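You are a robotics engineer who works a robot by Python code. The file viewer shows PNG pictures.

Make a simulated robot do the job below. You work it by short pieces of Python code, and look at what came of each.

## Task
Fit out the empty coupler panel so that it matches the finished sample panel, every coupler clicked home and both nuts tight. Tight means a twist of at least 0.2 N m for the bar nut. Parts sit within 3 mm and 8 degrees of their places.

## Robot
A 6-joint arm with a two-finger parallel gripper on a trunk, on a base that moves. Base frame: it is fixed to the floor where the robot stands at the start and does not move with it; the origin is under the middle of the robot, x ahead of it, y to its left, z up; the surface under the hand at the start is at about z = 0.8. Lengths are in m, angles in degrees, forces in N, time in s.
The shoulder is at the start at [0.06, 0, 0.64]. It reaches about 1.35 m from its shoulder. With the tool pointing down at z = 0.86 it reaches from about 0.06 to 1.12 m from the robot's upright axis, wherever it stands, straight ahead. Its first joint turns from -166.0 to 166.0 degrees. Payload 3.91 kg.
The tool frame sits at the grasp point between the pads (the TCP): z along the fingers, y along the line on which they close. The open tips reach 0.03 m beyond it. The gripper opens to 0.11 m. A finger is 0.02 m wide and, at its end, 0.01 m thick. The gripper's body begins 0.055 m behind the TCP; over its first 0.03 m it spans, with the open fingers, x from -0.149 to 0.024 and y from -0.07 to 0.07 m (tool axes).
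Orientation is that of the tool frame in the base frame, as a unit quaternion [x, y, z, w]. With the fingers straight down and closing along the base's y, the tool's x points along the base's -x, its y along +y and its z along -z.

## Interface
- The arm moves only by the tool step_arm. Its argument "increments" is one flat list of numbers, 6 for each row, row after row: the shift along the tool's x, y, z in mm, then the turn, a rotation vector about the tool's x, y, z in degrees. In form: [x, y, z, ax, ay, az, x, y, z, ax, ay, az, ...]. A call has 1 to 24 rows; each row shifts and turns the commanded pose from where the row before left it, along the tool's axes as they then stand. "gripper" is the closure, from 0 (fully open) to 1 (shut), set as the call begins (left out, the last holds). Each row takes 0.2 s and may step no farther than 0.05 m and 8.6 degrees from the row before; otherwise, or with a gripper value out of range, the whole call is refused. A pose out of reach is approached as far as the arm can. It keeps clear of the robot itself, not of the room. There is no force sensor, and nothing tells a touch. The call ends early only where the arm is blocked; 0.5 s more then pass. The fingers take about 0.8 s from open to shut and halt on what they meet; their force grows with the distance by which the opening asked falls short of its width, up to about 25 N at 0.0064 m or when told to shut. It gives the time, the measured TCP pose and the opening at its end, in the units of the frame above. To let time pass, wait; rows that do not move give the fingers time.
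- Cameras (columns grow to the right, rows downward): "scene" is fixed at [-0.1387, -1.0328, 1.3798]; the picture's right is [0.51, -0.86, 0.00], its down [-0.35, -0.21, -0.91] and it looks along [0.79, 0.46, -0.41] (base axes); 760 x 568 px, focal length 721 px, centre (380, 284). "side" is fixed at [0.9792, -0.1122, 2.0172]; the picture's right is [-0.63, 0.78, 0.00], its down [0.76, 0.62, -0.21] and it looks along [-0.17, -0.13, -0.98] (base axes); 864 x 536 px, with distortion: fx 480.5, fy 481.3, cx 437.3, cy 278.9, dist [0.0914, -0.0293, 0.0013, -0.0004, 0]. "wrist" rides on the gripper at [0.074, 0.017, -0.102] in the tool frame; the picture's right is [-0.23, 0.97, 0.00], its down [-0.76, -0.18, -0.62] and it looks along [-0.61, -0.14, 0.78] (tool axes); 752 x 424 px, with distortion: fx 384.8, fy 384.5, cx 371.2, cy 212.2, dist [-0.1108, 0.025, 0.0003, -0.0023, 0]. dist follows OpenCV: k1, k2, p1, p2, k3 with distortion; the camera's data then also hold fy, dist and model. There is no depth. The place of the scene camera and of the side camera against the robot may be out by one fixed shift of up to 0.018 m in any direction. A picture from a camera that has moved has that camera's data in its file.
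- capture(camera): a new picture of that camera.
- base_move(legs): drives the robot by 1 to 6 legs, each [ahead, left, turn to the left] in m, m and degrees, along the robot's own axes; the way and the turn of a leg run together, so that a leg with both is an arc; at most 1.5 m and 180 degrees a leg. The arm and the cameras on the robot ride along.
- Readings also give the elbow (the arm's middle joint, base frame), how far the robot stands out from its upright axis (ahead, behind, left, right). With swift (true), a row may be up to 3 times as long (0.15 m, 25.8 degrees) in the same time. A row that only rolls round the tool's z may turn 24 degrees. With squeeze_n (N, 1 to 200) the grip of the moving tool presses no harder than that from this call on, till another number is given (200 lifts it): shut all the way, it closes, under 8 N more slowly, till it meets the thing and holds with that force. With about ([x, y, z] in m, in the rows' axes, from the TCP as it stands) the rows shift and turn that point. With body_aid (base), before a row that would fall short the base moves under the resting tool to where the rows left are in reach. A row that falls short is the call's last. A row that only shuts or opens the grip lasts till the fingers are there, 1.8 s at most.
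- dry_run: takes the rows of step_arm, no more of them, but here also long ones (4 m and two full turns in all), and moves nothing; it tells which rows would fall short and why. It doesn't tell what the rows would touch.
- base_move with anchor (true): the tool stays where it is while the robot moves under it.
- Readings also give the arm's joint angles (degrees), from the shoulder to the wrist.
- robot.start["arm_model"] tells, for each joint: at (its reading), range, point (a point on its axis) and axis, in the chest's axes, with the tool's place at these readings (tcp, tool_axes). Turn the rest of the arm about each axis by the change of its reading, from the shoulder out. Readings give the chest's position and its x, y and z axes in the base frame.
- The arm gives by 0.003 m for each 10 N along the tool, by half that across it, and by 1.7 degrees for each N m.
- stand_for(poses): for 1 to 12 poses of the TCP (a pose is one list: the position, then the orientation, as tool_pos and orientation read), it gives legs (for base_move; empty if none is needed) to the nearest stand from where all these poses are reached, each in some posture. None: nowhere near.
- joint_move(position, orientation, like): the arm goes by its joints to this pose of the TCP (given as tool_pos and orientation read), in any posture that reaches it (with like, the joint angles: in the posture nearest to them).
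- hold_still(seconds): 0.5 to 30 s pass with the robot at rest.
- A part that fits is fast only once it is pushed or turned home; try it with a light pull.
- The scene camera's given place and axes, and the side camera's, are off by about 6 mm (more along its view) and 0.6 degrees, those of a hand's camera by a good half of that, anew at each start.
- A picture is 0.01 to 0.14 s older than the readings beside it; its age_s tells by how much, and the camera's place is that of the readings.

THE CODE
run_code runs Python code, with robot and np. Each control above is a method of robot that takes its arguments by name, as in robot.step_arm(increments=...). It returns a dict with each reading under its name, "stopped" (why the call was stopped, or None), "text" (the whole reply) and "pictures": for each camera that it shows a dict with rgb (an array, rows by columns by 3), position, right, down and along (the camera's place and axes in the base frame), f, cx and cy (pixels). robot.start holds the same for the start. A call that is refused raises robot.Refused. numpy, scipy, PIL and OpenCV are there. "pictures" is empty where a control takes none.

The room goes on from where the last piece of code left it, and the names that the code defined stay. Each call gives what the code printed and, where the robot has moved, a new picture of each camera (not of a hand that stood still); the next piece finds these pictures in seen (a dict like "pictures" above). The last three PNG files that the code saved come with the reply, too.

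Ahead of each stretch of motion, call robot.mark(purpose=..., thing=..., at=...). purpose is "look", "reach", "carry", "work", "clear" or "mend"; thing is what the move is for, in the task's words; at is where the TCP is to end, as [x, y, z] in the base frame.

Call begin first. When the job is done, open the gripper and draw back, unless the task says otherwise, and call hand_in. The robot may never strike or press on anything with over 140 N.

Request:
begin()

```text
The code runs in /workdir/runs/start0.
t: 0.0
tool_pos: [0.5268, -0.2535, 1.0818]
orientation: [-0.001, 1.0, -0.001, -0.001]
opening: 0.1101
joint angles: [28.5, -6.3, 0.0, 95.5, 0.0, 90.8, -28.5]
elbow: [0.0448, 0.0094, 1.2349]
robot x, y, heading: [0.003, -0.0008, 0.1]
stands out: [0.677, 0.305, 0.305, 0.323]
chest position: [0.0604, -0.0005, 0.639]
chest axes: [[1.0, 0.0, -0.0023], [0.0, 1.0, 0.0007], [0.0023, -0.0007, 1.0]]
at 0 s; pictures: scene, wrist, side
```

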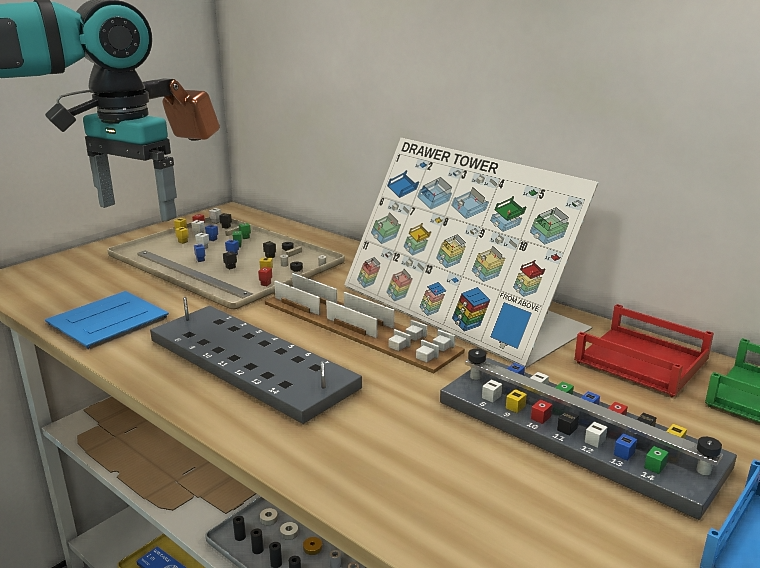

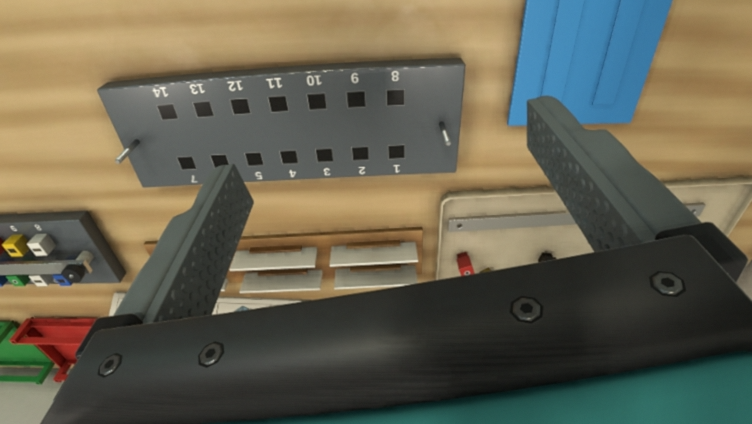

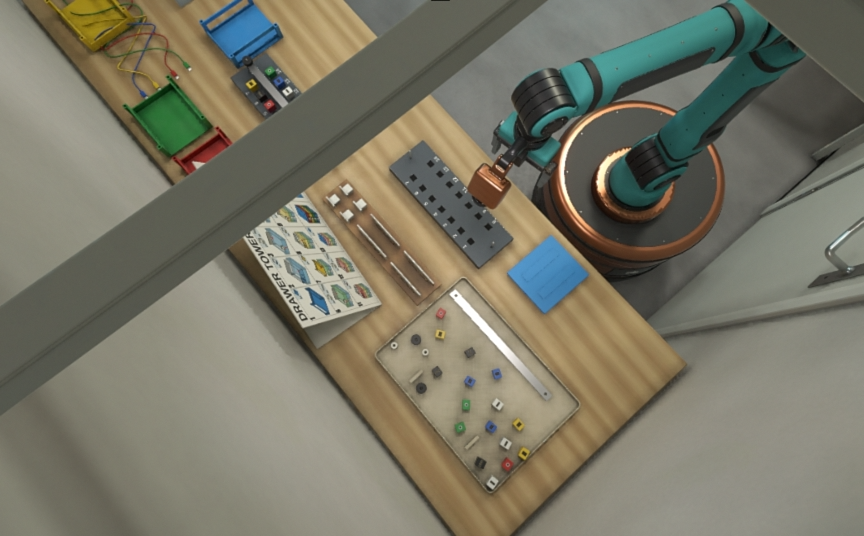

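```python
import cv2, json
from PIL import Image
print(robot.start.keys())
print(robot.start['arm_model'])
for k,v in robot.start['pictures'].items():
    print(k,{a:(b if a!='rgb' else b.shape) for a,b in v.items()})
P0=robot.start['pictures']
def crop(img,box,s,name):
    x0,y0,x1,y1=box
    c=cv2.resize(np.ascontiguousarray(img[y0:y1,x0:x1]),None,fx=s,fy=s,interpolation=cv2.INTER_CUBIC)
    Image.fromarray(c).save(name)
crop(P0['scene']['rgb'],(430,330,760,530),4,'a.png')
crop(P0['scene']['rgb'],(100,190,360,320),5,'b.png')
crop(P0['side']['rgb'],(360,270,600,500),5,'c.png')
```

```text
dict_keys(['stopped', 'text', 't', 'tool_pos', 'orientation', 'opening', 'joint angles', 'elbow', 'robot x, y, heading', 'stands out', 'chest position', 'chest axes', 'pictures', 'arm_model'])
{'at': [28.51, -6.29, 0.0, 95.46, 0.03, 90.76, -28.5], 'range': [[-164.0, 164.0], [-84.0, 118.0], [0.0, 0.0], [2.0, 147.0], [-164.0, 164.0], [-115.0, 115.0], [-172.0, 172.0]], 'point': [[-0.0011, 0.0004, -0.1493], [-0.0015, 0.0005, 0.0007], [-0.019, 0.0099, 0.1774], [-0.0195, 0.01, 0.5949], [0.1336, -0.0732, 0.6441], [0.4606, -0.2508, 0.6503], [0.4608, -0.2509, 0.5803]], 'axis': [[0.0023, -0.0007, -1.0], [0.4772, 0.8788, 0.0005], [0.0, 0.0, 0.0], [0.4772, 0.8788, 0.0005], [0.8786, -0.4772, 0.0168], [0.4772, 0.8788, 0.001], [0.0036, -0.0009, -1.0]], 'slides': [False, False, False, False, False, False, False], 'tcp': [0.4613, -0.251, 0.4453], 'tool_axes': [[-1.0, 0.0, -0.0036], [0.0, 1.0, -0.0009], [0.0036, -0.0009, -1.0]]}
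scene {'position': array([-0.1387, -1.0328,  1.3798]), 'right': array([ 0.5061, -0.8625,  0.    ]), 'down': array([-0.3549, -0.2082, -0.9114]), 'along': array([ 0.7861,  0.4613, -0.4115]), 'f': 721.1, 'cx': 380.0, 'cy': 284.0, 'age_s': 0.103, 'rgb': (568, 760, 3)}
wrist {'position': array([ 0.4521, -0.2366,  1.1835]), 'right': array([2.277e-01, 9.737e-01, 2.000e-04]), 'down': array([ 0.7621, -0.1784,  0.6224]), 'along': array([ 0.606 , -0.1416, -0.7827]), 'f': 384.8, 'cx': 371.2, 'cy': 212.2, 'fy': 384.5, 'dist': array([-0.1108,  0.025 ,  0.0003, -0.0023,  0.    ]), 'model': 'radial', 'age_s': 0.051, 'rgb': (424, 752, 3)}
side {'position': array([ 0.9792, -0.1122,  2.0172]), 'right': array([-0.6301,  0.7765,  0.    ]), 'down': array([ 0.7585,  0.6155, -0.2141]), 'along': array([-0.1663, -0.1349, -0.9768]), 'f': 480.5, 'cx': 437.3, 'cy': 278.9, 'fy': 481.3, 'dist': array([ 0.0914, -0.0293,  0.0013, -0.0004,  0.    ]), 'model': 'radial', 'age_s': 0.049, 'rgb': (536, 864, 3)}
at 0 s; pictures: a.png, b.png, c.png
```

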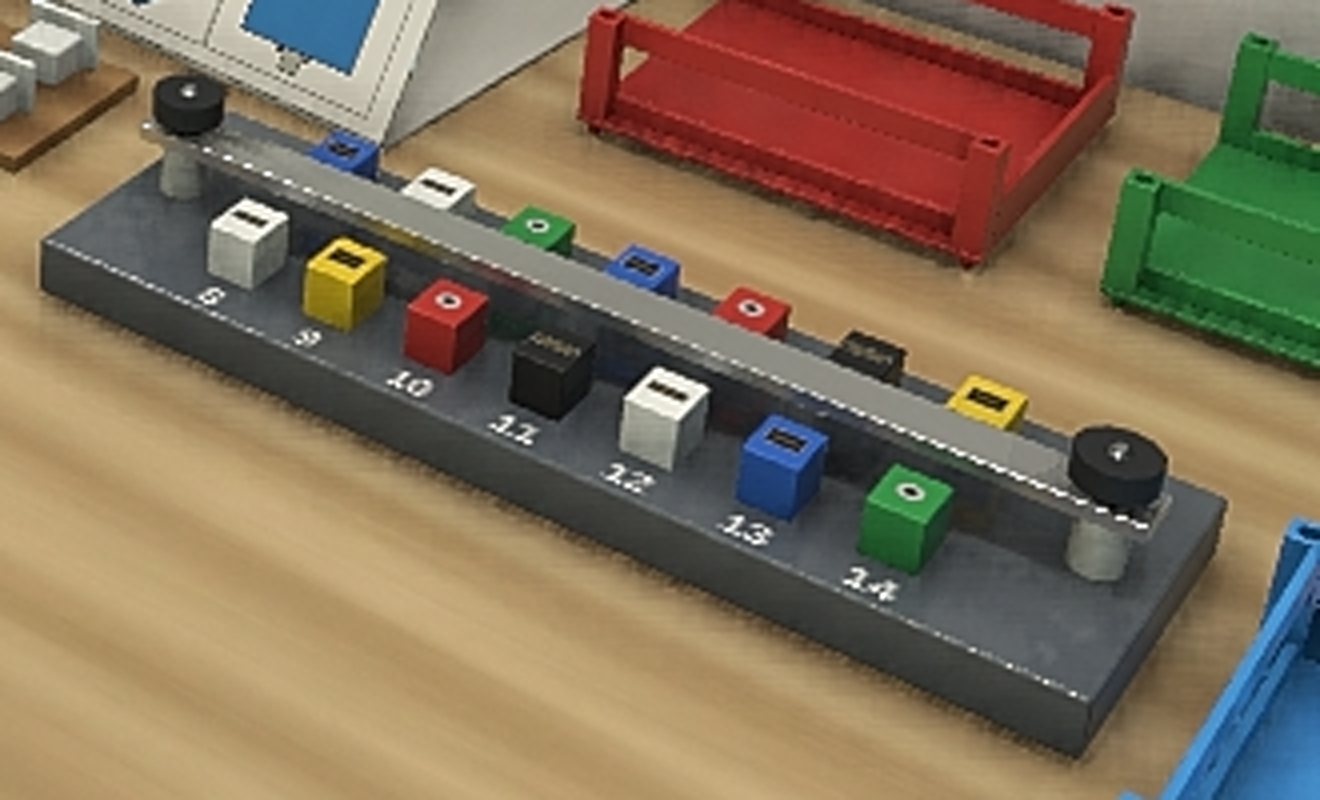

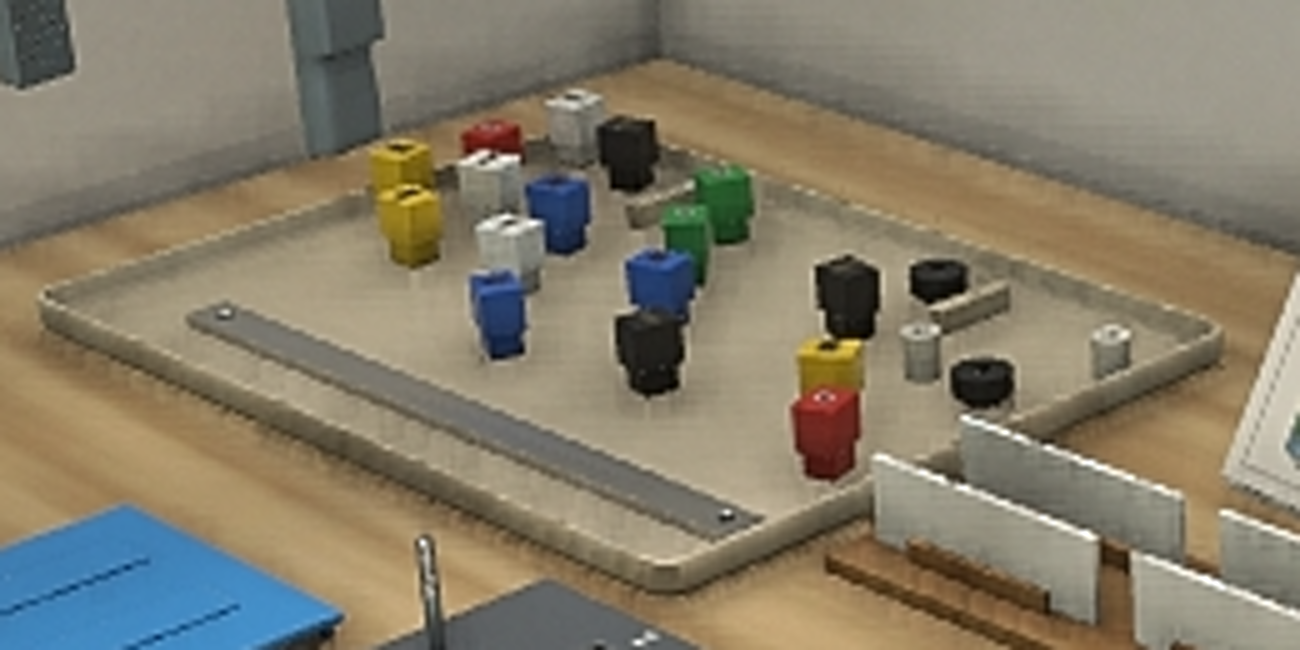

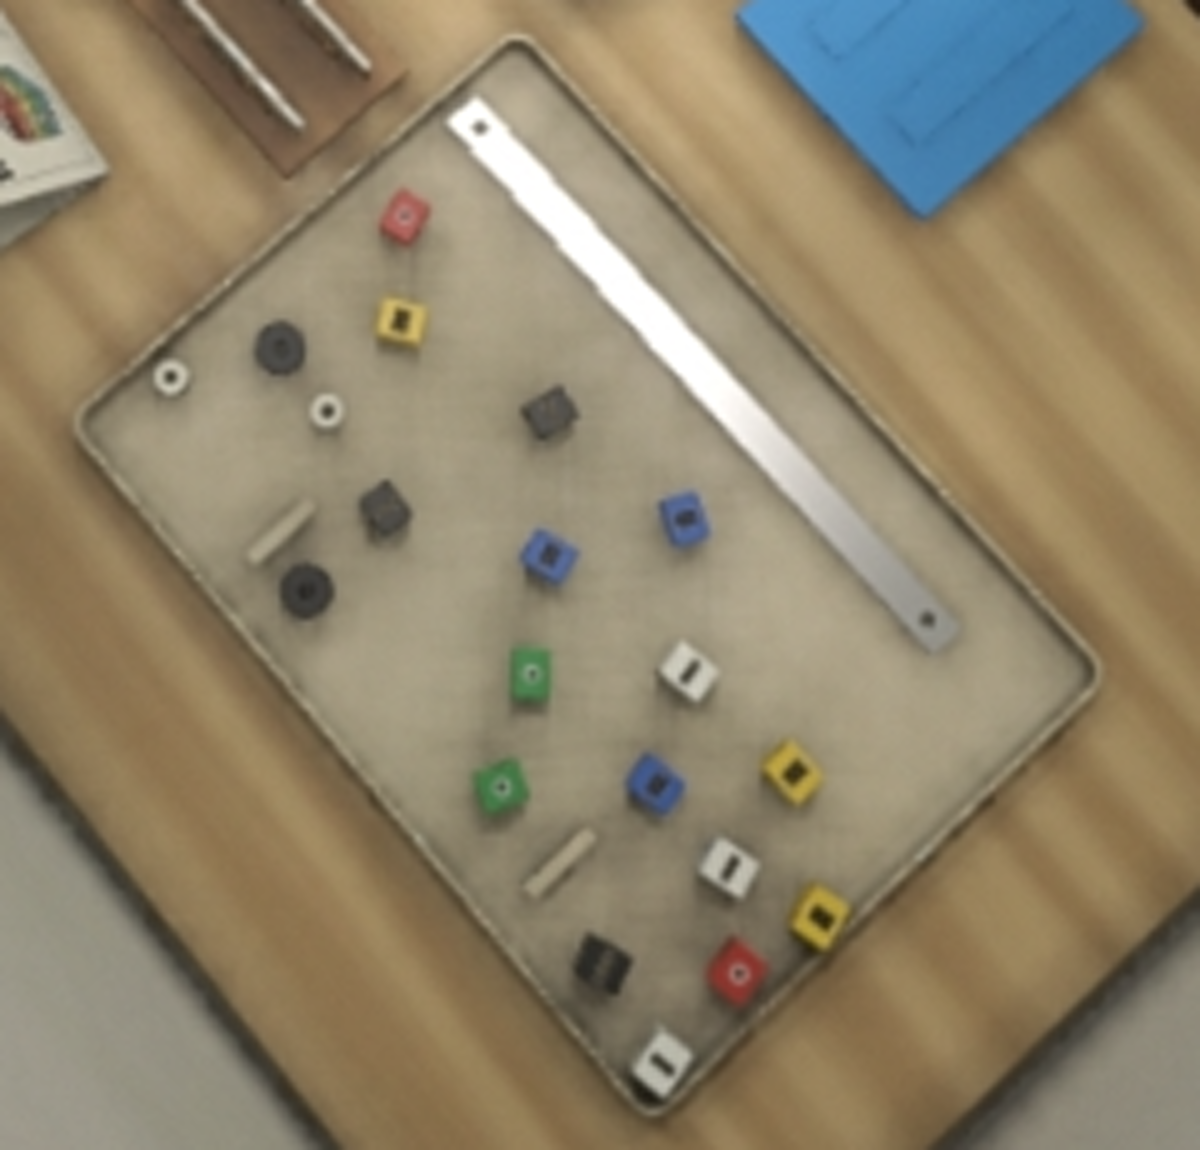

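```python
from scipy.spatial.transform import Rotation as Rot
from scipy.optimize import least_squares
np.set_printoptions(precision=4,suppress=True,linewidth=160)
def camK(c):
    K=np.array([[c['f'],0,c['cx']],[0,c.get('fy',c['f']),c['cy']],[0,0,1.]])
    d=np.array(c.get('dist',np.zeros(5)),float)
    R=np.array([c['right'],c['down'],c['along']],float)
    u,s,vt=np.linalg.svd(R); R=u@vt
    return K,d,R,np.array(c['position'],float)
def ray(c,uv):
    K,d,R,p=camK(c)
    uv=np.array(uv,float).reshape(-1,1,2)
    n=cv2.undistortPointsIter(uv,K,d,None,None,(cv2.TERM_CRITERIA_COUNT|cv2.TERM_CRITERIA_EPS,50,1e-10)).reshape(-1,2)
    v=np.c_[n,np.ones(len(n))]@R
    return p,v/np.linalg.norm(v,axis=1)[:,None]
def onz(c,uv,z):
    p,v=ray(c,uv)
    return (p+v*((z-p[2])/v[:,2])[:,None]).squeeze()
def proj(c,X):
    K,d,R,p=camK(c)
    X=np.array(X,float).reshape(-1,3)
    Y=(X-p)@R.T
    x=Y[:,0]/Y[:,2];y=Y[:,1]/Y[:,2];r2=x*x+y*y
    k=1+d[0]*r2+d[1]*r2*r2+d[4]*r2**3
    xd=x*k+2*d[2]*x*y+d[3]*(r2+2*x*x); yd=y*k+d[2]*(r2+2*y*y)+2*d[3]*x*y
    return np.c_[K[0,0]*xd+K[0,2],K[1,1]*yd+K[1,2]].squeeze()
def tri(obs):
    A=np.zeros((3,3));b=np.zeros(3)
    for c,uv in obs:
        p,v=ray(c,uv);v=v[0];M=np.eye(3)-np.outer(v,v);A+=M;b+=M@p
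    X=np.linalg.solve(A,b)
    return X,[np.round(proj(c,X)-np.array(uv),1) for c,uv in obs]
crop(P0['scene']['rgb'],(140,285,380,430),5,'a.png')
crop(P0['wrist']['rgb'],(90,45,480,200),4,'b.png')
crop(P0['side']['rgb'],(380,130,520,275),7,'c.png')
```

```text
at 0 s; pictures: a.png, b.png, c.png
```

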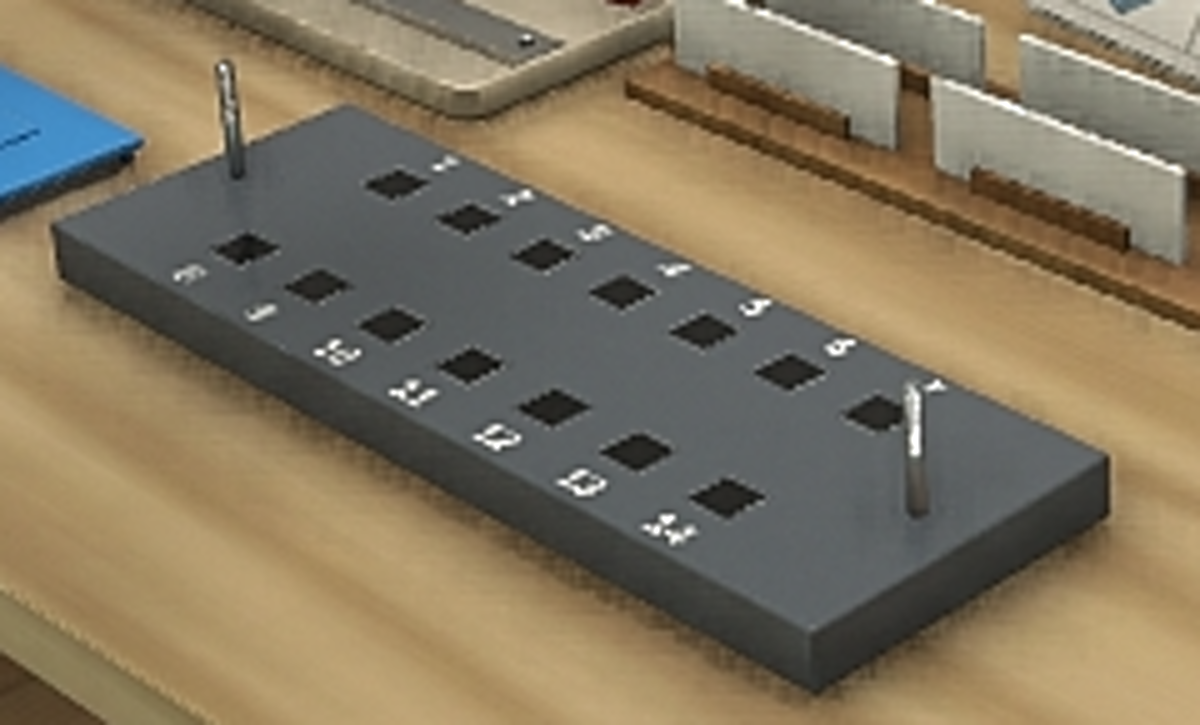

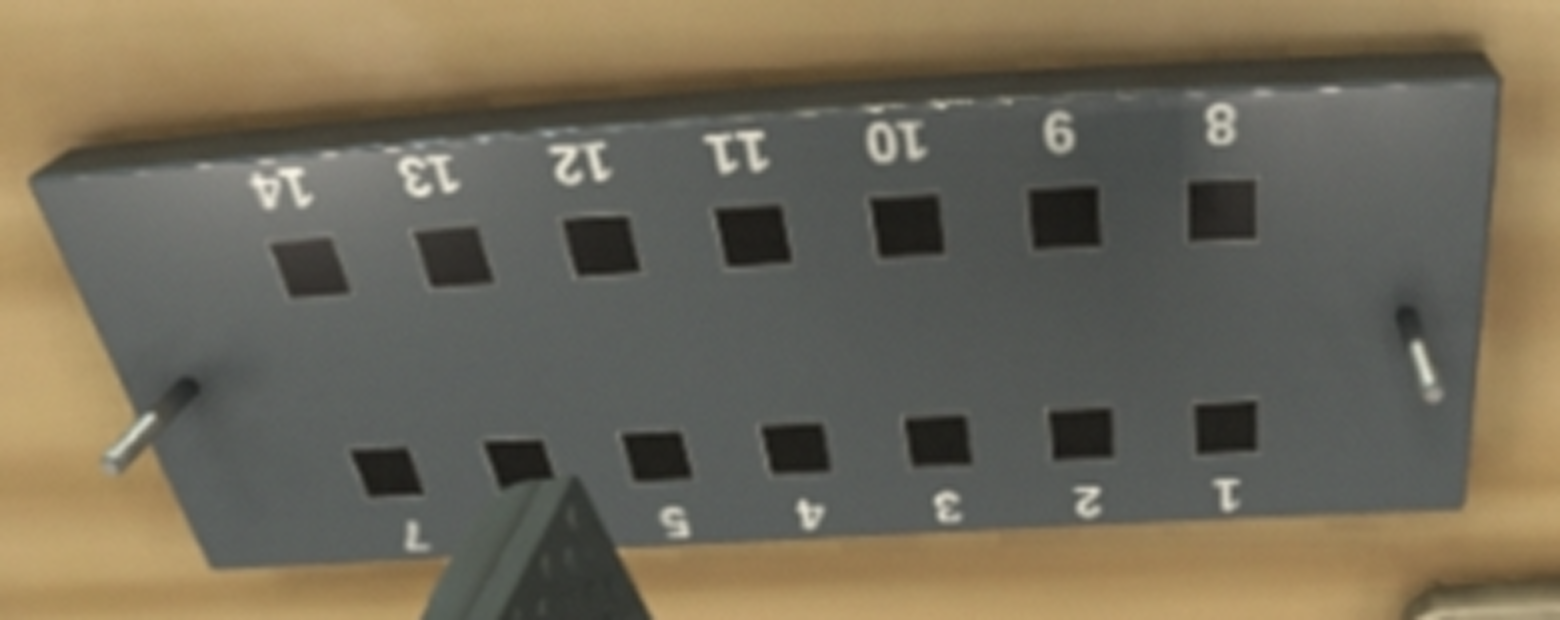

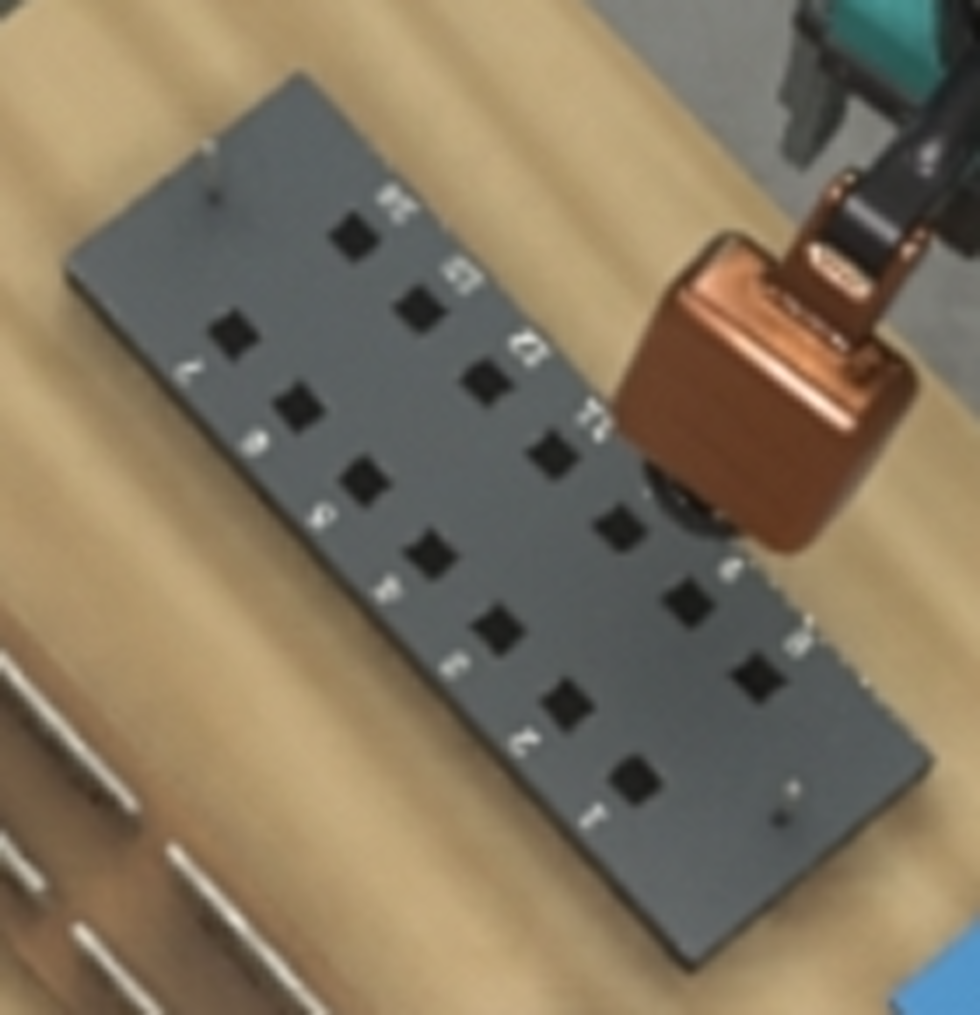

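```python
def uc(box,s,p): return np.array([box[0]+(p[0]+.5)/s-.5, box[1]+(p[1]+.5)/s-.5])
def darkcent(img,uv,r,thr=None):
    g=img.astype(float).mean(2)
    uv=np.array(uv,float)
    for it in range(3):
        x0,y0=int(round(uv[0]))-r,int(round(uv[1]))-r
        w=g[y0:y0+2*r+1,x0:x0+2*r+1]
        bg=np.median(np.r_[w[0],w[-1],w[:,0],w[:,-1]]); lo=np.percentile(w,8)
        a=np.clip((bg-w)/(bg-lo),0,1); a=np.clip((a-.25)/.5,0,1)
        yy,xx=np.mgrid[y0:y0+2*r+1,x0:x0+2*r+1]
        uv=np.array([(a*xx).sum(),(a*yy).sum()])/a.sum()
    return uv
sc={1:(396,184),2:(468,218),3:(543,255),4:(622,292),5:(703,331),6:(790,372),8:(246,248),9:(317,286),10:(392,325),11:(470,366),12:(553,408),13:(638,452),14:(727,497)}
wr={1:(1226,427),2:(1081,434),3:(938,441),4:(796,448),5:(657,456),7:(387,472),8:(1222,210),9:(1065,217),10:(907,226),11:(753,236),12:(602,246),13:(454,257),14:(310,267)}
sd={1:(635,780),2:(567,704),3:(498,629),4:(430,554),5:(364,480),6:(299,407),7:(233,334),8:(758,678),9:(688,602),10:(620,528),11:(553,455),12:(486,382),13:(420,309),14:(354,236)}
H={}
for k in range(1,15):
    H[k]={}
    if k in sc: H[k]['scene']=darkcent(P0['scene']['rgb'],uc((140,285),5,sc[k]),7)
    if k in wr: H[k]['wrist']=darkcent(P0['wrist']['rgb'],uc((90,45),4,wr[k]),12)
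    if k in sd: H[k]['side']=darkcent(P0['side']['rgb'],uc((380,130),7,sd[k]),5)
    X,r=tri([(P0[c],uv) for c,uv in H[k].items()])
    print(k,X,r)
for pair in [('scene','wrist'),('scene','side'),('wrist','side')]:
    print(pair,[tri([(P0[c],H[k][c]) for c in pair])[0] for k in (1,8,14)])
for c in ['scene','wrist','side']:
    print(c,[onz(P0[c],H[k][c],0.82) for k in (1,5,8,14)])
```

```text
1 [ 0.6474 -0.2639  0.833 ] [array([ 1.6, -1.8]), array([-7.7, -1.5]), array([2.6, 2.2])]
2 [ 0.641  -0.3009  0.8326] [array([ 1.6, -1.6]), array([-7.8, -1.4]), array([2.5, 2.4])]
3 [ 0.6345 -0.3381  0.8322] [array([ 1.9, -1.6]), array([-8.1, -1.4]), array([2.6, 2.6])]
4 [ 0.6281 -0.3755  0.8319] [array([ 2.1, -1.4]), array([-8.2, -1.3]), array([2.6, 2.8])]
5 [ 0.6216 -0.413   0.8317] [array([ 2.3, -1.4]), array([-8.4, -1.3]), array([2.6, 3. ])]
6 [ 0.6099 -0.4563  0.8341] [array([ 3.4, -0.4]), array([1.9, 0. ])]
7 [ 0.6101 -0.4896  0.8316] [array([-9.1,  0.4]), array([1.5, 3.4])]
8 [ 0.5888 -0.2534  0.8332] [array([ 1.8, -1.9]), array([-8.2, -2.2]), array([2.4, 2.2])]
9 [ 0.5824 -0.2903  0.8327] [array([ 1.8, -1.7]), array([-8.7, -2. ]), array([2.5, 2.5])]
10 [ 0.5756 -0.3275  0.8324] [array([ 2.1, -1.6]), array([-8.9, -2.1]), array([2.5, 2.7])]
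11 [ 0.5692 -0.3649  0.8317] [array([ 2.3, -1.5]), array([-9. , -2.1]), array([2.4, 2.9])]
12 [ 0.5627 -0.4026  0.8313] [array([ 2.4, -1.3]), array([-9.3, -1.9]), array([2.4, 3.1])]
13 [ 0.5561 -0.4399  0.8311] [array([ 2.8, -1.2]), array([-9.4, -2.1]), array([2.4, 3.2])]
14 [ 0.5494 -0.4775  0.8308] [array([ 3. , -1.1]), array([-9.5, -2.1]), array([2.3, 3.3])]
('scene', 'wrist') [array([ 0.6531, -0.2562,  0.8262]), array([ 0.5938, -0.2457,  0.8263]), array([ 0.5535, -0.4707,  0.8261])]
('scene', 'side') [array([ 0.6439, -0.2696,  0.8328]), array([ 0.585, -0.259,  0.833]), array([ 0.5439, -0.4831,  0.8343])]
('wrist', 'side') [array([ 0.6484, -0.264 ,  0.8395]), array([ 0.5902, -0.2534,  0.8422]), array([ 0.5512, -0.4795,  0.8305])]
scene [array([ 0.6597, -0.2478,  0.82  ]), array([ 0.6325, -0.3992,  0.82  ]), array([ 0.6001, -0.2367,  0.82  ]), array([ 0.5584, -0.4646,  0.82  ])]
wrist [array([ 0.6583, -0.2573,  0.82  ]), array([ 0.631 , -0.4105,  0.82  ]), array([ 0.5979, -0.2467,  0.82  ]), array([ 0.557 , -0.4763,  0.82  ])]
side [array([ 0.6434, -0.2745,  0.82  ]), array([ 0.6158, -0.4265,  0.82  ]), array([ 0.5837, -0.2636,  0.82  ]), array([ 0.5419, -0.4916,  0.82  ])]
at 0 s; pictures: none, as the robot has not moved
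```

```python
# tray parts: pixel in side crop (360,270,x5) and scene crop (100,190,x5) of top centres
parts={
'red1':((405,216),(826,398)),'yel1':((401,321),(829,346)),'blk1':((549,412),(650,316)),'blk2':((385,510),(848,264)),
'blu1':((685,519),(497,277)),'blu2':((550,555),(660,257)),'grn1':((531,674),(686,211)),'wht1':((689,671),(510,222)),
'grn2':((501,787),(723,173)),'blu3':((657,784),(558,181)),'yel2':((794,773),(408,192)),'wht2':((730,867),(490,158)),
'yel3':((821,917),(401,148)),'red2':((738,973),(492,127)),'blk3':((603,964),(627,123)),'wht3':((662,1064),(575,97)),
'nut1':((280,347),(983,367)),'nut2':((306,590),(939,267)),'sp1':((326,411),(921,331)),'sp2':((170,377),(1110,333)),
'barA':((480,127),(727,516)),'barB':((927,619),(225,313))}
pts={}
for k,(a,b) in parts.items():
    pts[k]={'side':uc((360,270),5,a),'scene':uc((100,190),5,b)}
for k in H: pts['h%d'%k]=H[k]
pts['s1top']={'scene':uc((140,285),5,(225,66)),'wrist':uc((90,45),4,(1433,394)),'side':uc((380,130),7,(793,789))}
pts['s2top']={'scene':uc((140,285),5,(912,387)),'wrist':uc((90,45),4,(113,463)),'side':uc((380,130),7,(208,148))}
pts['s1base']={'scene':uc((140,285),5,(236,175)),'wrist':uc((90,45),4,(1406,316)),'side':uc((380,130),7,(780,818))}
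pts['s2base']={'scene':uc((140,285),5,(917,511)),'wrist':uc((90,45),4,(189,387)),'side':uc((380,130),7,(213,197))}
pts['barA']['wrist']=np.array([459,226.])
def adj(c,d):
    K,dd,R,p=camK(c); R2=R@Rot.from_rotvec(d[3:6]).as_matrix().T
    o=dict(c); o['position']=p+d[:3]; o['right'],o['down'],o['along']=R2; return o
names=list(pts)
X0=np.array([tri([(P0[c],uv) for c,uv in pts[k].items()])[0] for k in names])
def res(x):
    cs={'scene':adj(P0['scene'],np.r_[x[0:3]+x[18:21],x[3:6]]),'side':adj(P0['side'],np.r_[x[6:9]+x[18:21],x[9:12]]),'wrist':adj(P0['wrist'],x[12:18])}
    X=x[21:].reshape(-1,3); r=[]
    for i,k in enumerate(names):
        for c,uv in pts[k].items(): r+=list((proj(cs[c],X[i])-uv)/0.4)
    r+=list(x[0:3]/.005)+list(x[3:6]/.007)+list(x[6:9]/.005)+list(x[9:12]/.007)+list(x[12:15]/.002)+list(x[15:18]/.004)+list(x[18:21]/.01)
    hz=[X[names.index('h%d'%k),2] for k in range(1,15)]
    r+=list((np.array(hz)-np.mean(hz))/.0003)
    cz=[X[i,2] for i in range(16)]
    r+=list((np.array(cz)-np.mean(cz))/.0005)
    return np.array(r)
s=least_squares(res,np.r_[np.zeros(21),X0.ravel()],x_scale=.001)
x=s.x;print(x[:21],np.sqrt(np.mean(s.fun**2)))
CS={'scene':adj(P0['scene'],np.r_[x[0:3]+x[18:21],x[3:6]]),'side':adj(P0['side'],np.r_[x[6:9]+x[18:21],x[9:12]]),'wrist':adj(P0['wrist'],x[12:18])}
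XP=dict(zip(names,x[21:].reshape(-1,3)))
for k in names: print(k,XP[k])
print('table far corner',onz(CS['scene'],(232,202),.8),'near right corner',onz(CS['side'],(686,367),.8),onz(CS['side'],(510,536),.8), 'back edge',onz(CS['side'],(455,536),.8),onz(CS['side'],(230,255),.8),onz(CS['side'],(25,0),.8))
print('sign top',tri([(CS['scene'],(402,138)),(CS['side'],(302,328))]),'sign bottom',tri([(CS['scene'],(346,286)),(CS['side'],(381,304))]))
crop(P0['side']['rgb'],(210,40,320,130),9,'a.png')
crop(P0['wrist']['rgb'],(0,195,140,300),7,'b.png')
crop(P0['side']['rgb'],(200,160,460,360),4,'c.png')
```

```text
[ 0.0014 -0.0016  0.0003  0.0009 -0.0015  0.0018  0.0001  0.0023 -0.0011  0.0082 -0.0009 -0.0021 -0.0002 -0.0001  0.0001  0.0002 -0.0004 -0.002   0.0059
  0.0027 -0.0031] 0.2134726675775485
red1 [ 0.8475 -0.1997  0.8394]
yel1 [ 0.8886 -0.1685  0.8395]
blk1 [ 0.8776 -0.0858  0.8395]
blk2 [ 0.9634 -0.1183  0.8396]
blu1 [ 0.8766 -0.0043  0.8398]
blu2 [ 0.9304 -0.0445  0.8395]
grn1 [ 0.9785 -0.0177  0.8396]
wht1 [0.9304 0.0391 0.8395]
grn2 [1.0265 0.0023 0.8394]
blu3 [0.98   0.0576 0.8395]
yel2 [0.9357 0.1041 0.8395]
wht2 [0.9875 0.1054 0.8395]
yel3 [0.978  0.1505 0.8395]
red2 [1.021  0.1354 0.8395]
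blk3 [1.0569 0.0855 0.8395]
wht3 [1.073  0.1317 0.8396]
nut1 [ 0.9348 -0.2081  0.8224]
nut2 [ 1.016  -0.1246  0.8223]
sp1 [ 0.9445 -0.1702  0.8269]
sp2 [ 0.9795 -0.2397  0.8281]
barA [ 0.7856 -0.2005  0.8142]
barB [0.8374 0.1164 0.8136]
h1 [ 0.6537 -0.2573  0.828 ]
h2 [ 0.647  -0.2947  0.828 ]
h3 [ 0.6402 -0.332   0.828 ]
h4 [ 0.6334 -0.3695  0.828 ]
h5 [ 0.6267 -0.407   0.828 ]
h6 [ 0.6199 -0.4445  0.828 ]
h7 [ 0.613  -0.4821  0.828 ]
h8 [ 0.5947 -0.2468  0.828 ]
h9 [ 0.588  -0.2838  0.828 ]
h10 [ 0.5811 -0.3212  0.828 ]
h11 [ 0.5744 -0.3587  0.828 ]
h12 [ 0.5676 -0.3964  0.828 ]
h13 [ 0.5609 -0.4337  0.828 ]
h14 [ 0.5541 -0.4712  0.828 ]
s1top [ 0.6331 -0.2065  0.868 ]
s2top [ 0.5752 -0.5219  0.8683]
s1base [ 0.6322 -0.2067  0.8281]
s2base [ 0.5754 -0.5221  0.8283]
table far corner [1.2287 0.2187 0.8   ] near right corner [0.5684 0.344  0.8   ] [1.1384 0.2378 0.8   ] back edge [1.2172 0.1411 0.8   ] [ 1.065  -0.7161  0.8   ] [ 0.8826 -1.6342  0.8   ]
sign top (array([ 1.0673, -0.3736,  1.0675]), [array([-0.2,  0.1]), array([-0.2, -0. ])]) sign bottom (array([ 0.9216, -0.3343,  0.8058]), [array([-0.5,  0.1]), array([-0.4, -0. ])])
at 0 s; pictures: a.png, b.png, c.png
```

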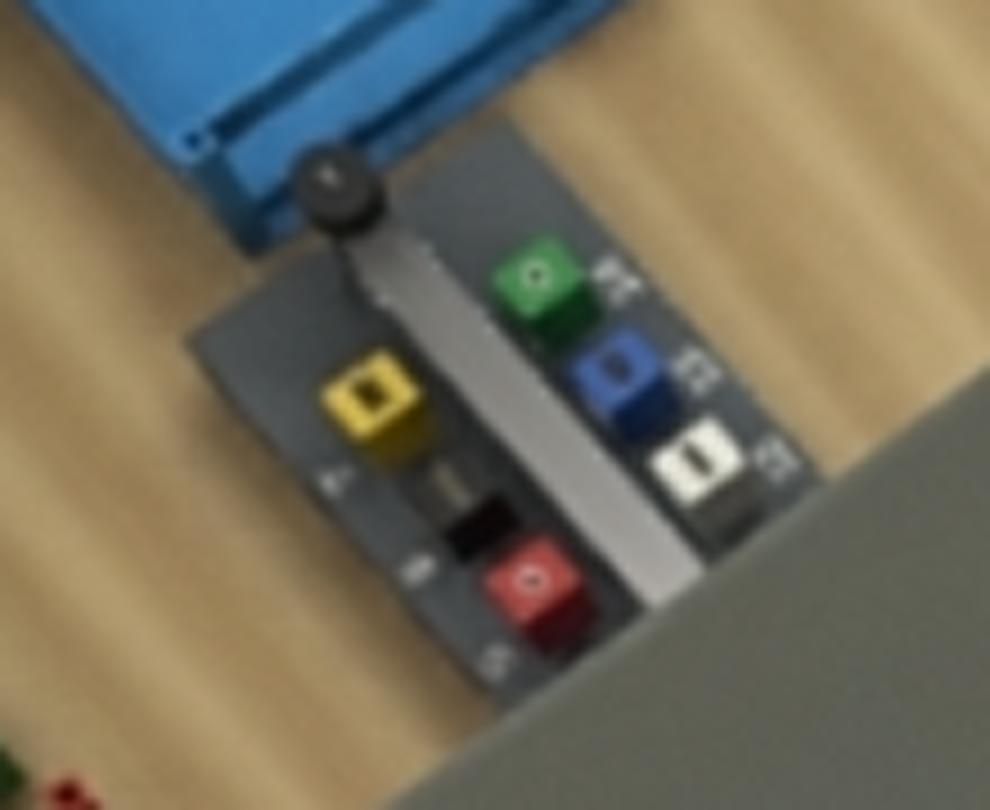

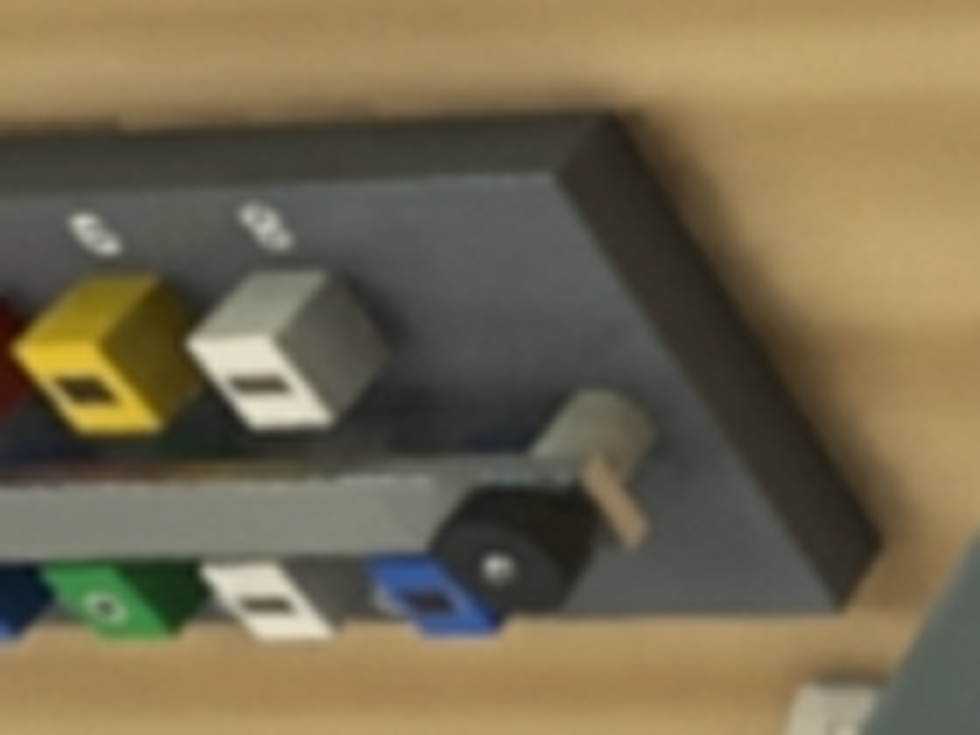

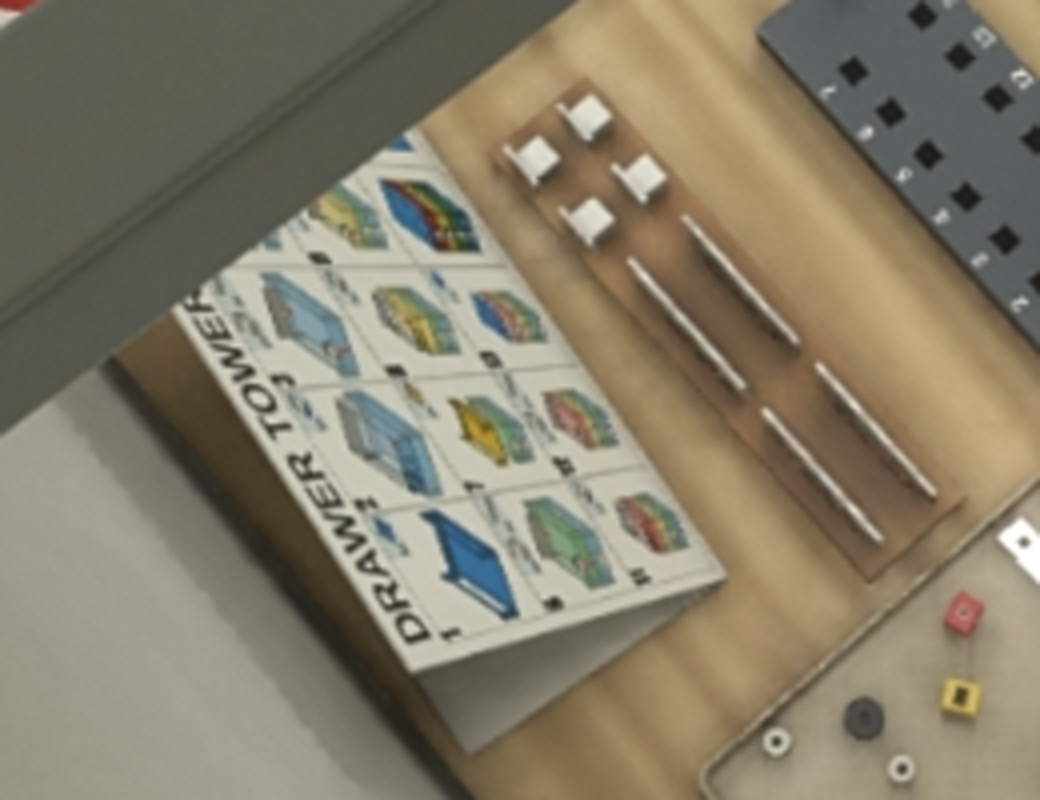

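```python
st=robot.start
print(st['tool_pos'],st['orientation'],st['opening'],st['joint angles'])
def pose(r): return np.array(r['tool_pos'],float),Rot.from_quat(r['orientation']).as_matrix()
p,R=pose(st)
K,d,Rc,pc=camK(P0['wrist'])
print('cam in tool',R.T@(pc-p),Rc@R)
def overlay(c,segs,box,s,name=None,col=(255,0,255),gain=1):
    x0,y0,x1,y1=[int(v) for v in box]
    h,w=c['rgb'].shape[:2]; x0=max(x0,0);y0=max(y0,0);x1=min(x1,w);y1=min(y1,h)
    im=cv2.resize(np.ascontiguousarray(c['rgb'][y0:y1,x0:x1]),None,fx=s,fy=s,interpolation=cv2.INTER_CUBIC)
    if gain!=1: im=(255*(im/255.)**(1/gain)).astype(np.uint8)
    for sg in segs:
        q=(proj(c,sg).reshape(-1,2)-[x0,y0]+.5)*s-.5
        cv2.polylines(im,[np.round(q*16).astype(np.int32)],False,col,1,cv2.LINE_AA,4)
    if name: Image.fromarray(im).save(name)
    return im
segs=[]
for sg in (-1,1):
    y=sg*.055
    segs.append(np.array([[.01,y,-.02],[.01,y,.03],[-.01,y,.03],[-.01,y,-.02]])@R.T+p)
    segs.append(np.array([[.01,y,.03],[.01,y+sg*.01,.03],[.01,y+sg*.01,-.02]])@R.T+p)
overlay(P0['wrist'],segs,(100,140,290,330),5,'a.png',gain=1.5)
overlay(P0['wrist'],segs,(500,80,720,280),5,'b.png',gain=1.5)
# orthophoto of the tray from the side camera
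def ortho(c,x0,x1,y0,y1,z,ppm):
    xs=np.arange(x1,x0,-1/ppm);ys=np.arange(y1,y0,-1/ppm)
    Y,X=np.meshgrid(ys,xs)
    uv=proj(c,np.c_[X.ravel(),Y.ravel(),np.full(X.size,z)]).reshape(*X.shape,2).astype(np.float32)
    return cv2.remap(c['rgb'],uv[...,0],uv[...,1],cv2.INTER_CUBIC)
Image.fromarray(ortho(CS['side'],.74,1.14,-.3,.22,.8395,2500)).save('c.png')
```

```text
[0.5268, -0.2535, 1.0818] [-0.001, 1.0, -0.001, -0.001] 0.1101 [28.5, -6.3, 0.0, 95.5, 0.0, 90.8, -28.5]
cam in tool [ 0.0749  0.0168 -0.1016] [[-0.2297  0.9733 -0.0026]
 [-0.7605 -0.1811 -0.6235]
 [-0.6073 -0.1412  0.7818]]
at 0 s; pictures: a.png, b.png, c.png
```

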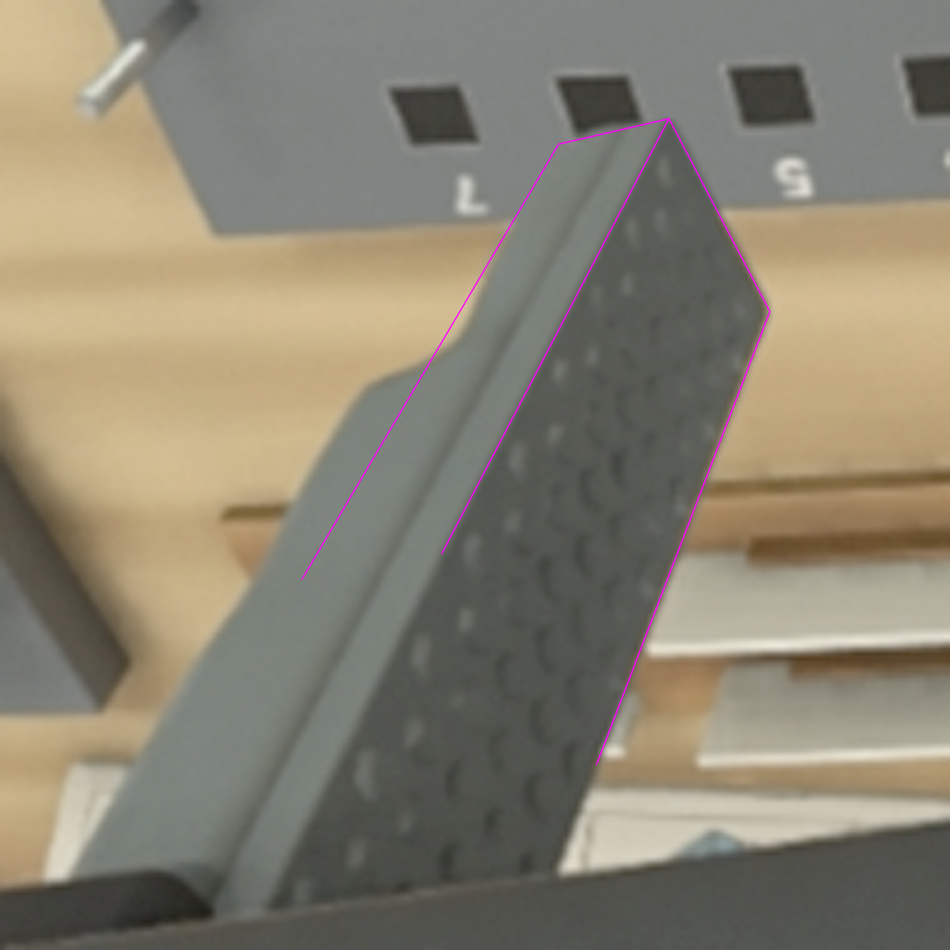

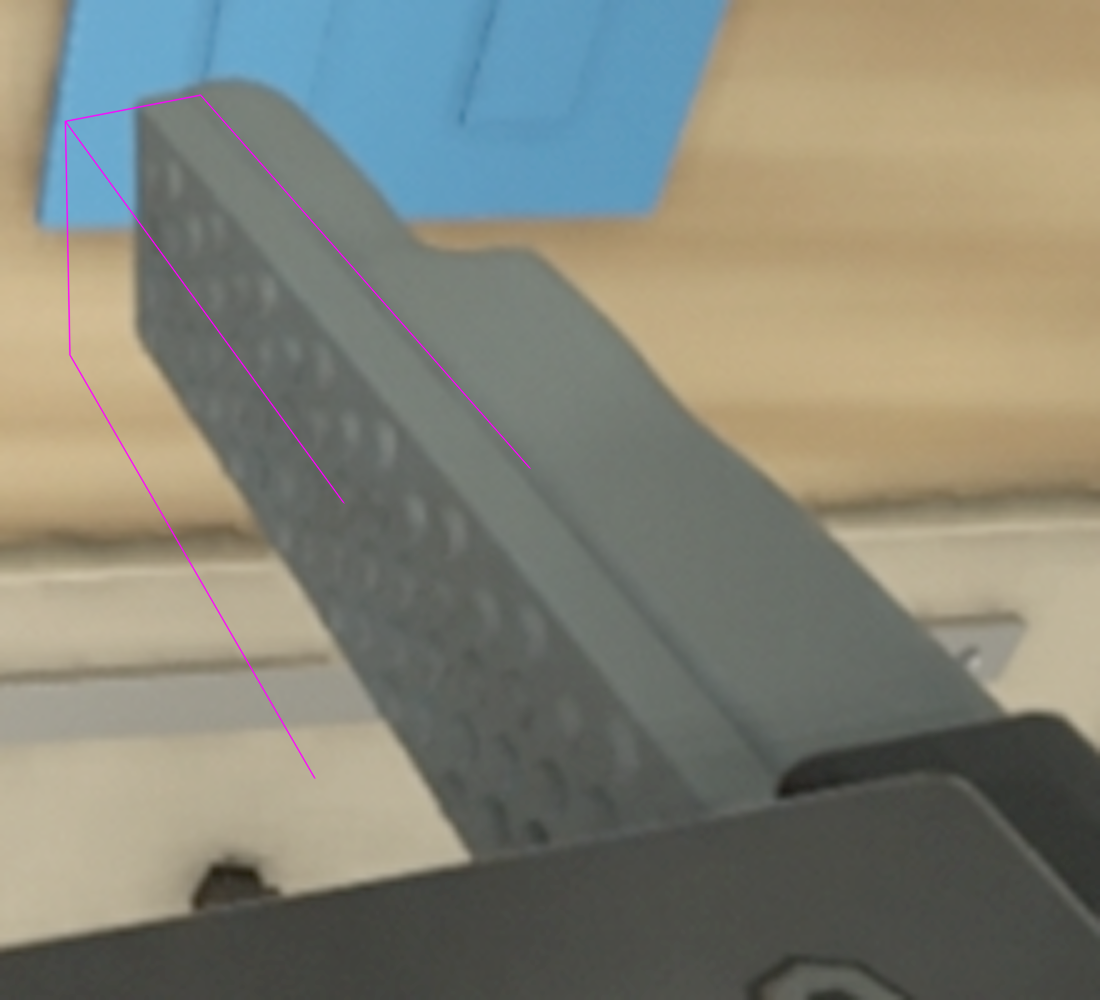

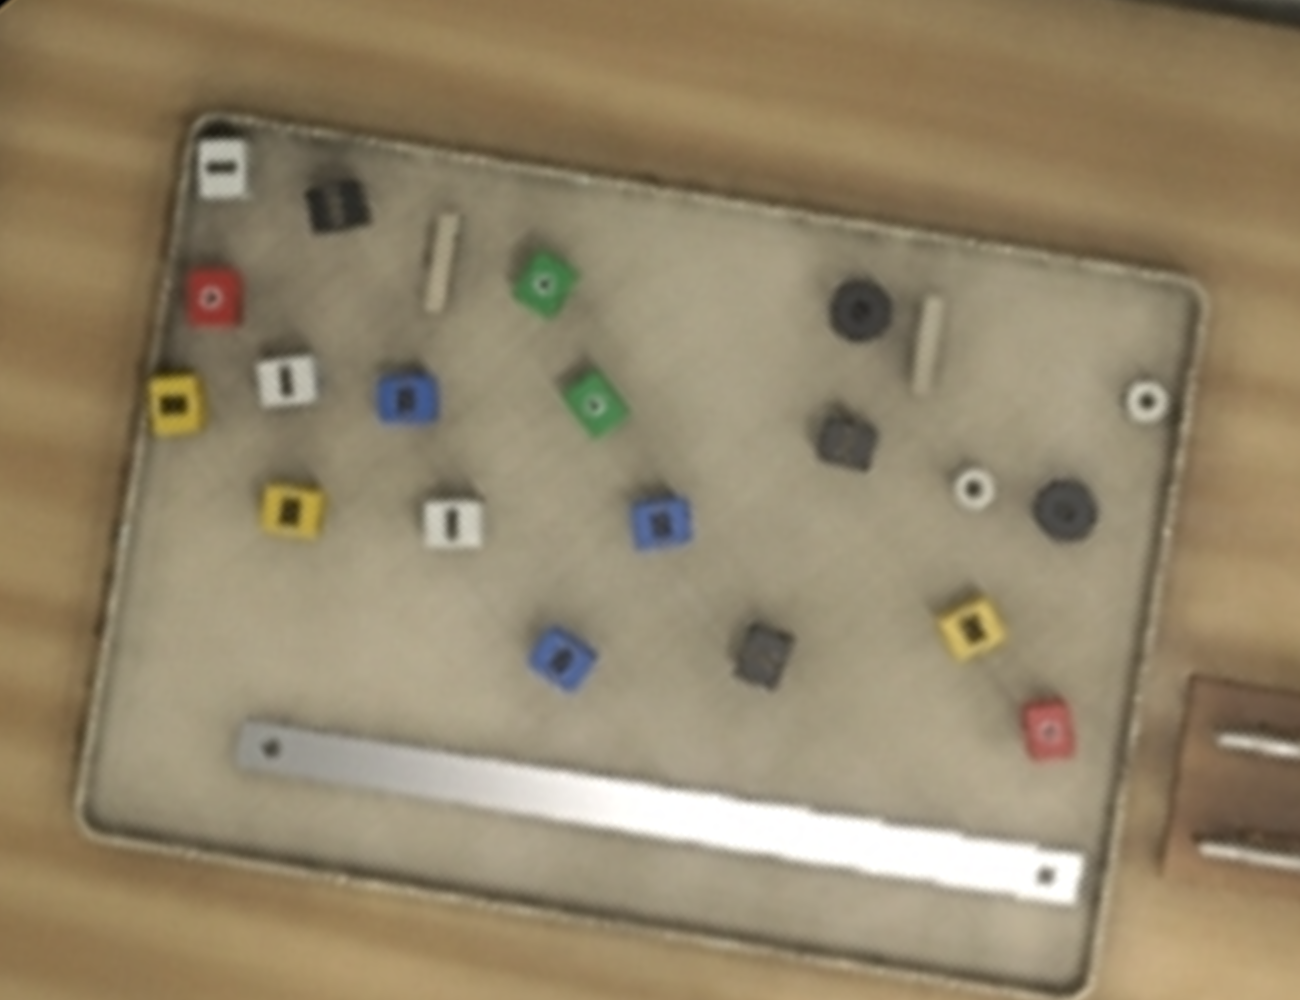

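```python
def Rz(a): return Rot.from_euler('z',a,degrees=True).as_matrix()
RD=np.diag([-1.,1,-1])
def Rt(psi): return Rz(psi)@RD
def yaw_of(R): return np.degrees(np.arctan2(-R[1,0],-R[0,0]))
def tilt_of(R): return np.degrees(Rot.from_matrix(R@Rt(yaw_of(R)).T).as_rotvec()[:2])
class S: pass
S.p,S.R=pose(robot.start); S.last=robot.start; S.log=[]; S.views=[]
S.views.append(dict(c=P0['wrist'],p=S.p.copy(),R=S.R.copy(),cp=S.p.copy(),cR=S.R.copy(),op=robot.start['opening'],tag='start'))
def rows_from(poses,p=None,R=None):
    p=S.p if p is None else p; R=S.R if R is None else R
    out=[]
    for q,Q in poses:
        out.append(np.r_[R.T@(q-p)*1000,np.degrees(Rot.from_matrix(R.T@Q).as_rotvec())]); p,R=q,Q
    return np.array(out)
def plan(wps,R1,vmax=.045,wmax=8.0,blend=.04,rot_span=(0,1),nmin=2,ramp=2.0):
    """smooth path from the commanded pose through waypoints; orientation slerps over rot_span of the length"""
    P=[S.p]+[np.array(w,float) for w in wps]; pts=[P[0]]
    for i in range(1,len(P)-1):
        a,b,c=P[i-1],P[i],P[i+1]; la,lc=np.linalg.norm(b-a),np.linalg.norm(c-b)
        ra=min(blend,la*(.5 if i>1 else .6)); rc=min(blend,lc*(.5 if i<len(P)-2 else .6))
        s0=b+(a-b)/max(la,1e-9)*ra; s1=b+(c-b)/max(lc,1e-9)*rc
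        for t in np.linspace(0,1,15): pts.append((1-t)**2*s0+2*t*(1-t)*b+t*t*s1)
    pts.append(P[-1]); pts=np.array(pts)
    L=np.r_[0,np.cumsum(np.linalg.norm(np.diff(pts,axis=0),axis=1))]+np.arange(len(pts))*1e-12
    rv=Rot.from_matrix(R1@S.R.T).as_rotvec()
    for n in range(nmin,60):
        k=np.arange(n); w=np.minimum(1,np.minimum(k+.7,n-k-.3)/ramp); u=np.cumsum(w)/w.sum()
        poses=[]
        for t in u:
            q=np.array([np.interp(t*L[-1],L,pts[:,j]) for j in range(3)])
            f=np.clip((t-rot_span[0])/(rot_span[1]-rot_span[0]),0,1)
            poses.append((q,Rot.from_rotvec(rv*f).as_matrix()@S.R))
        r=rows_from(poses)
        if np.linalg.norm(r[:,:3],axis=1).max()<=vmax*1000 and np.linalg.norm(r[:,3:],axis=1).max()<=wmax: return poses
    raise RuntimeError('no plan')
def g_of(op): return float(np.clip(1-op/.11,0,1))
def run(poses,op=None,tag='',quiet=False,**kw):
    r=None
    for i in range(0,len(poses),24):
        ch=poses[i:i+24]; rows=rows_from(ch)
        a=dict(increments=[float(v) for v in rows.ravel()],**kw)
        if op is not None and i==0: a['gripper']=g_of(op)
        r=robot.step_arm(**a); S.p,S.R=ch[-1][0].copy(),ch[-1][1].copy(); S.last=r
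        p,R=pose(r)
        S.log.append((tag,r['t'],S.p.copy(),S.R.copy(),p,R,r['opening'],r['joint angles']))
        if not quiet or r['stopped']: print('%s t=%.1f n=%d pos'%(tag,r['t'],len(ch)),p,'meas-cmd mm',np.round((p-S.p)*1000,1),'yaw %.2f (cmd %.2f) tilt'%(yaw_of(R),yaw_of(S.R)),np.round(tilt_of(R),2),'op',r['opening'],'stopped',r['stopped'])
        if r['stopped']: print(r['text']); raise RuntimeError('stopped')
    return r
def dry(poses):
    for i in range(0,len(poses),24):
        r=robot.dry_run(increments=[float(v) for v in rows_from(poses)[i:i+24].ravel()]); print(r['text']); break
def snap(tag):
    r=robot.capture(camera='wrist'); c=r['pictures']['wrist']
    p,R=pose(r if 'tool_pos' in r else S.last)
    v=dict(c=c,p=p,R=R,cp=S.p.copy(),cR=S.R.copy(),op=r.get('opening',S.last['opening']),tag=tag); S.views.append(v); return v
tgt=np.array([.8475,-.1997,.897])
ps=plan([tgt+[0,0,.06],tgt],Rt(8),blend=.1)
print(len(ps)); dry(ps)
robot.mark(purpose='reach',thing='red coupler',at=[.8475,-.1997,.856])
r=run(ps,op=.036,tag='hover red1')
print(r['text'],r['pictures'].keys())
v=snap('hover red1')
crop(v['c']['rgb'],(220,60,560,300),4,'a.png')
```

```text
11
every row is in reach
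hover red1 t=3.5 n=11 pos [ 0.8464 -0.1983  0.8977] meas-cmd mm [-1.1  1.4  0.7] yaw 7.80 (cmd 8.00) tilt [ 0.12 -0.11] op 0.0358 stopped None
t: 3.5
tool_pos: [0.8464, -0.1983, 0.8977]
orientation: [-0.068, 0.998, 0.001, 0.001]
opening: 0.0358
joint angles: [14.2, 21.5, 0.0, 80.3, 0.2, 77.9, -22.1]
elbow: [0.3123, -0.062, 1.1741]
joints allow a turn about the tool's z of: [190.0, -150.0]
robot x, y, heading: [0.003, -0.0008, 0.1]
stands out: [1.0, 0.305, 0.305, 0.305]
chest position: [0.0619, -0.0003, 0.6383]
chest axes: [[1.0, 0.0, -0.0046], [0.0, 1.0, 0.0009], [0.0046, -0.0009, 1.0]] dict_keys([])
at 3 s; pictures: scene, wrist, side, a.png
```

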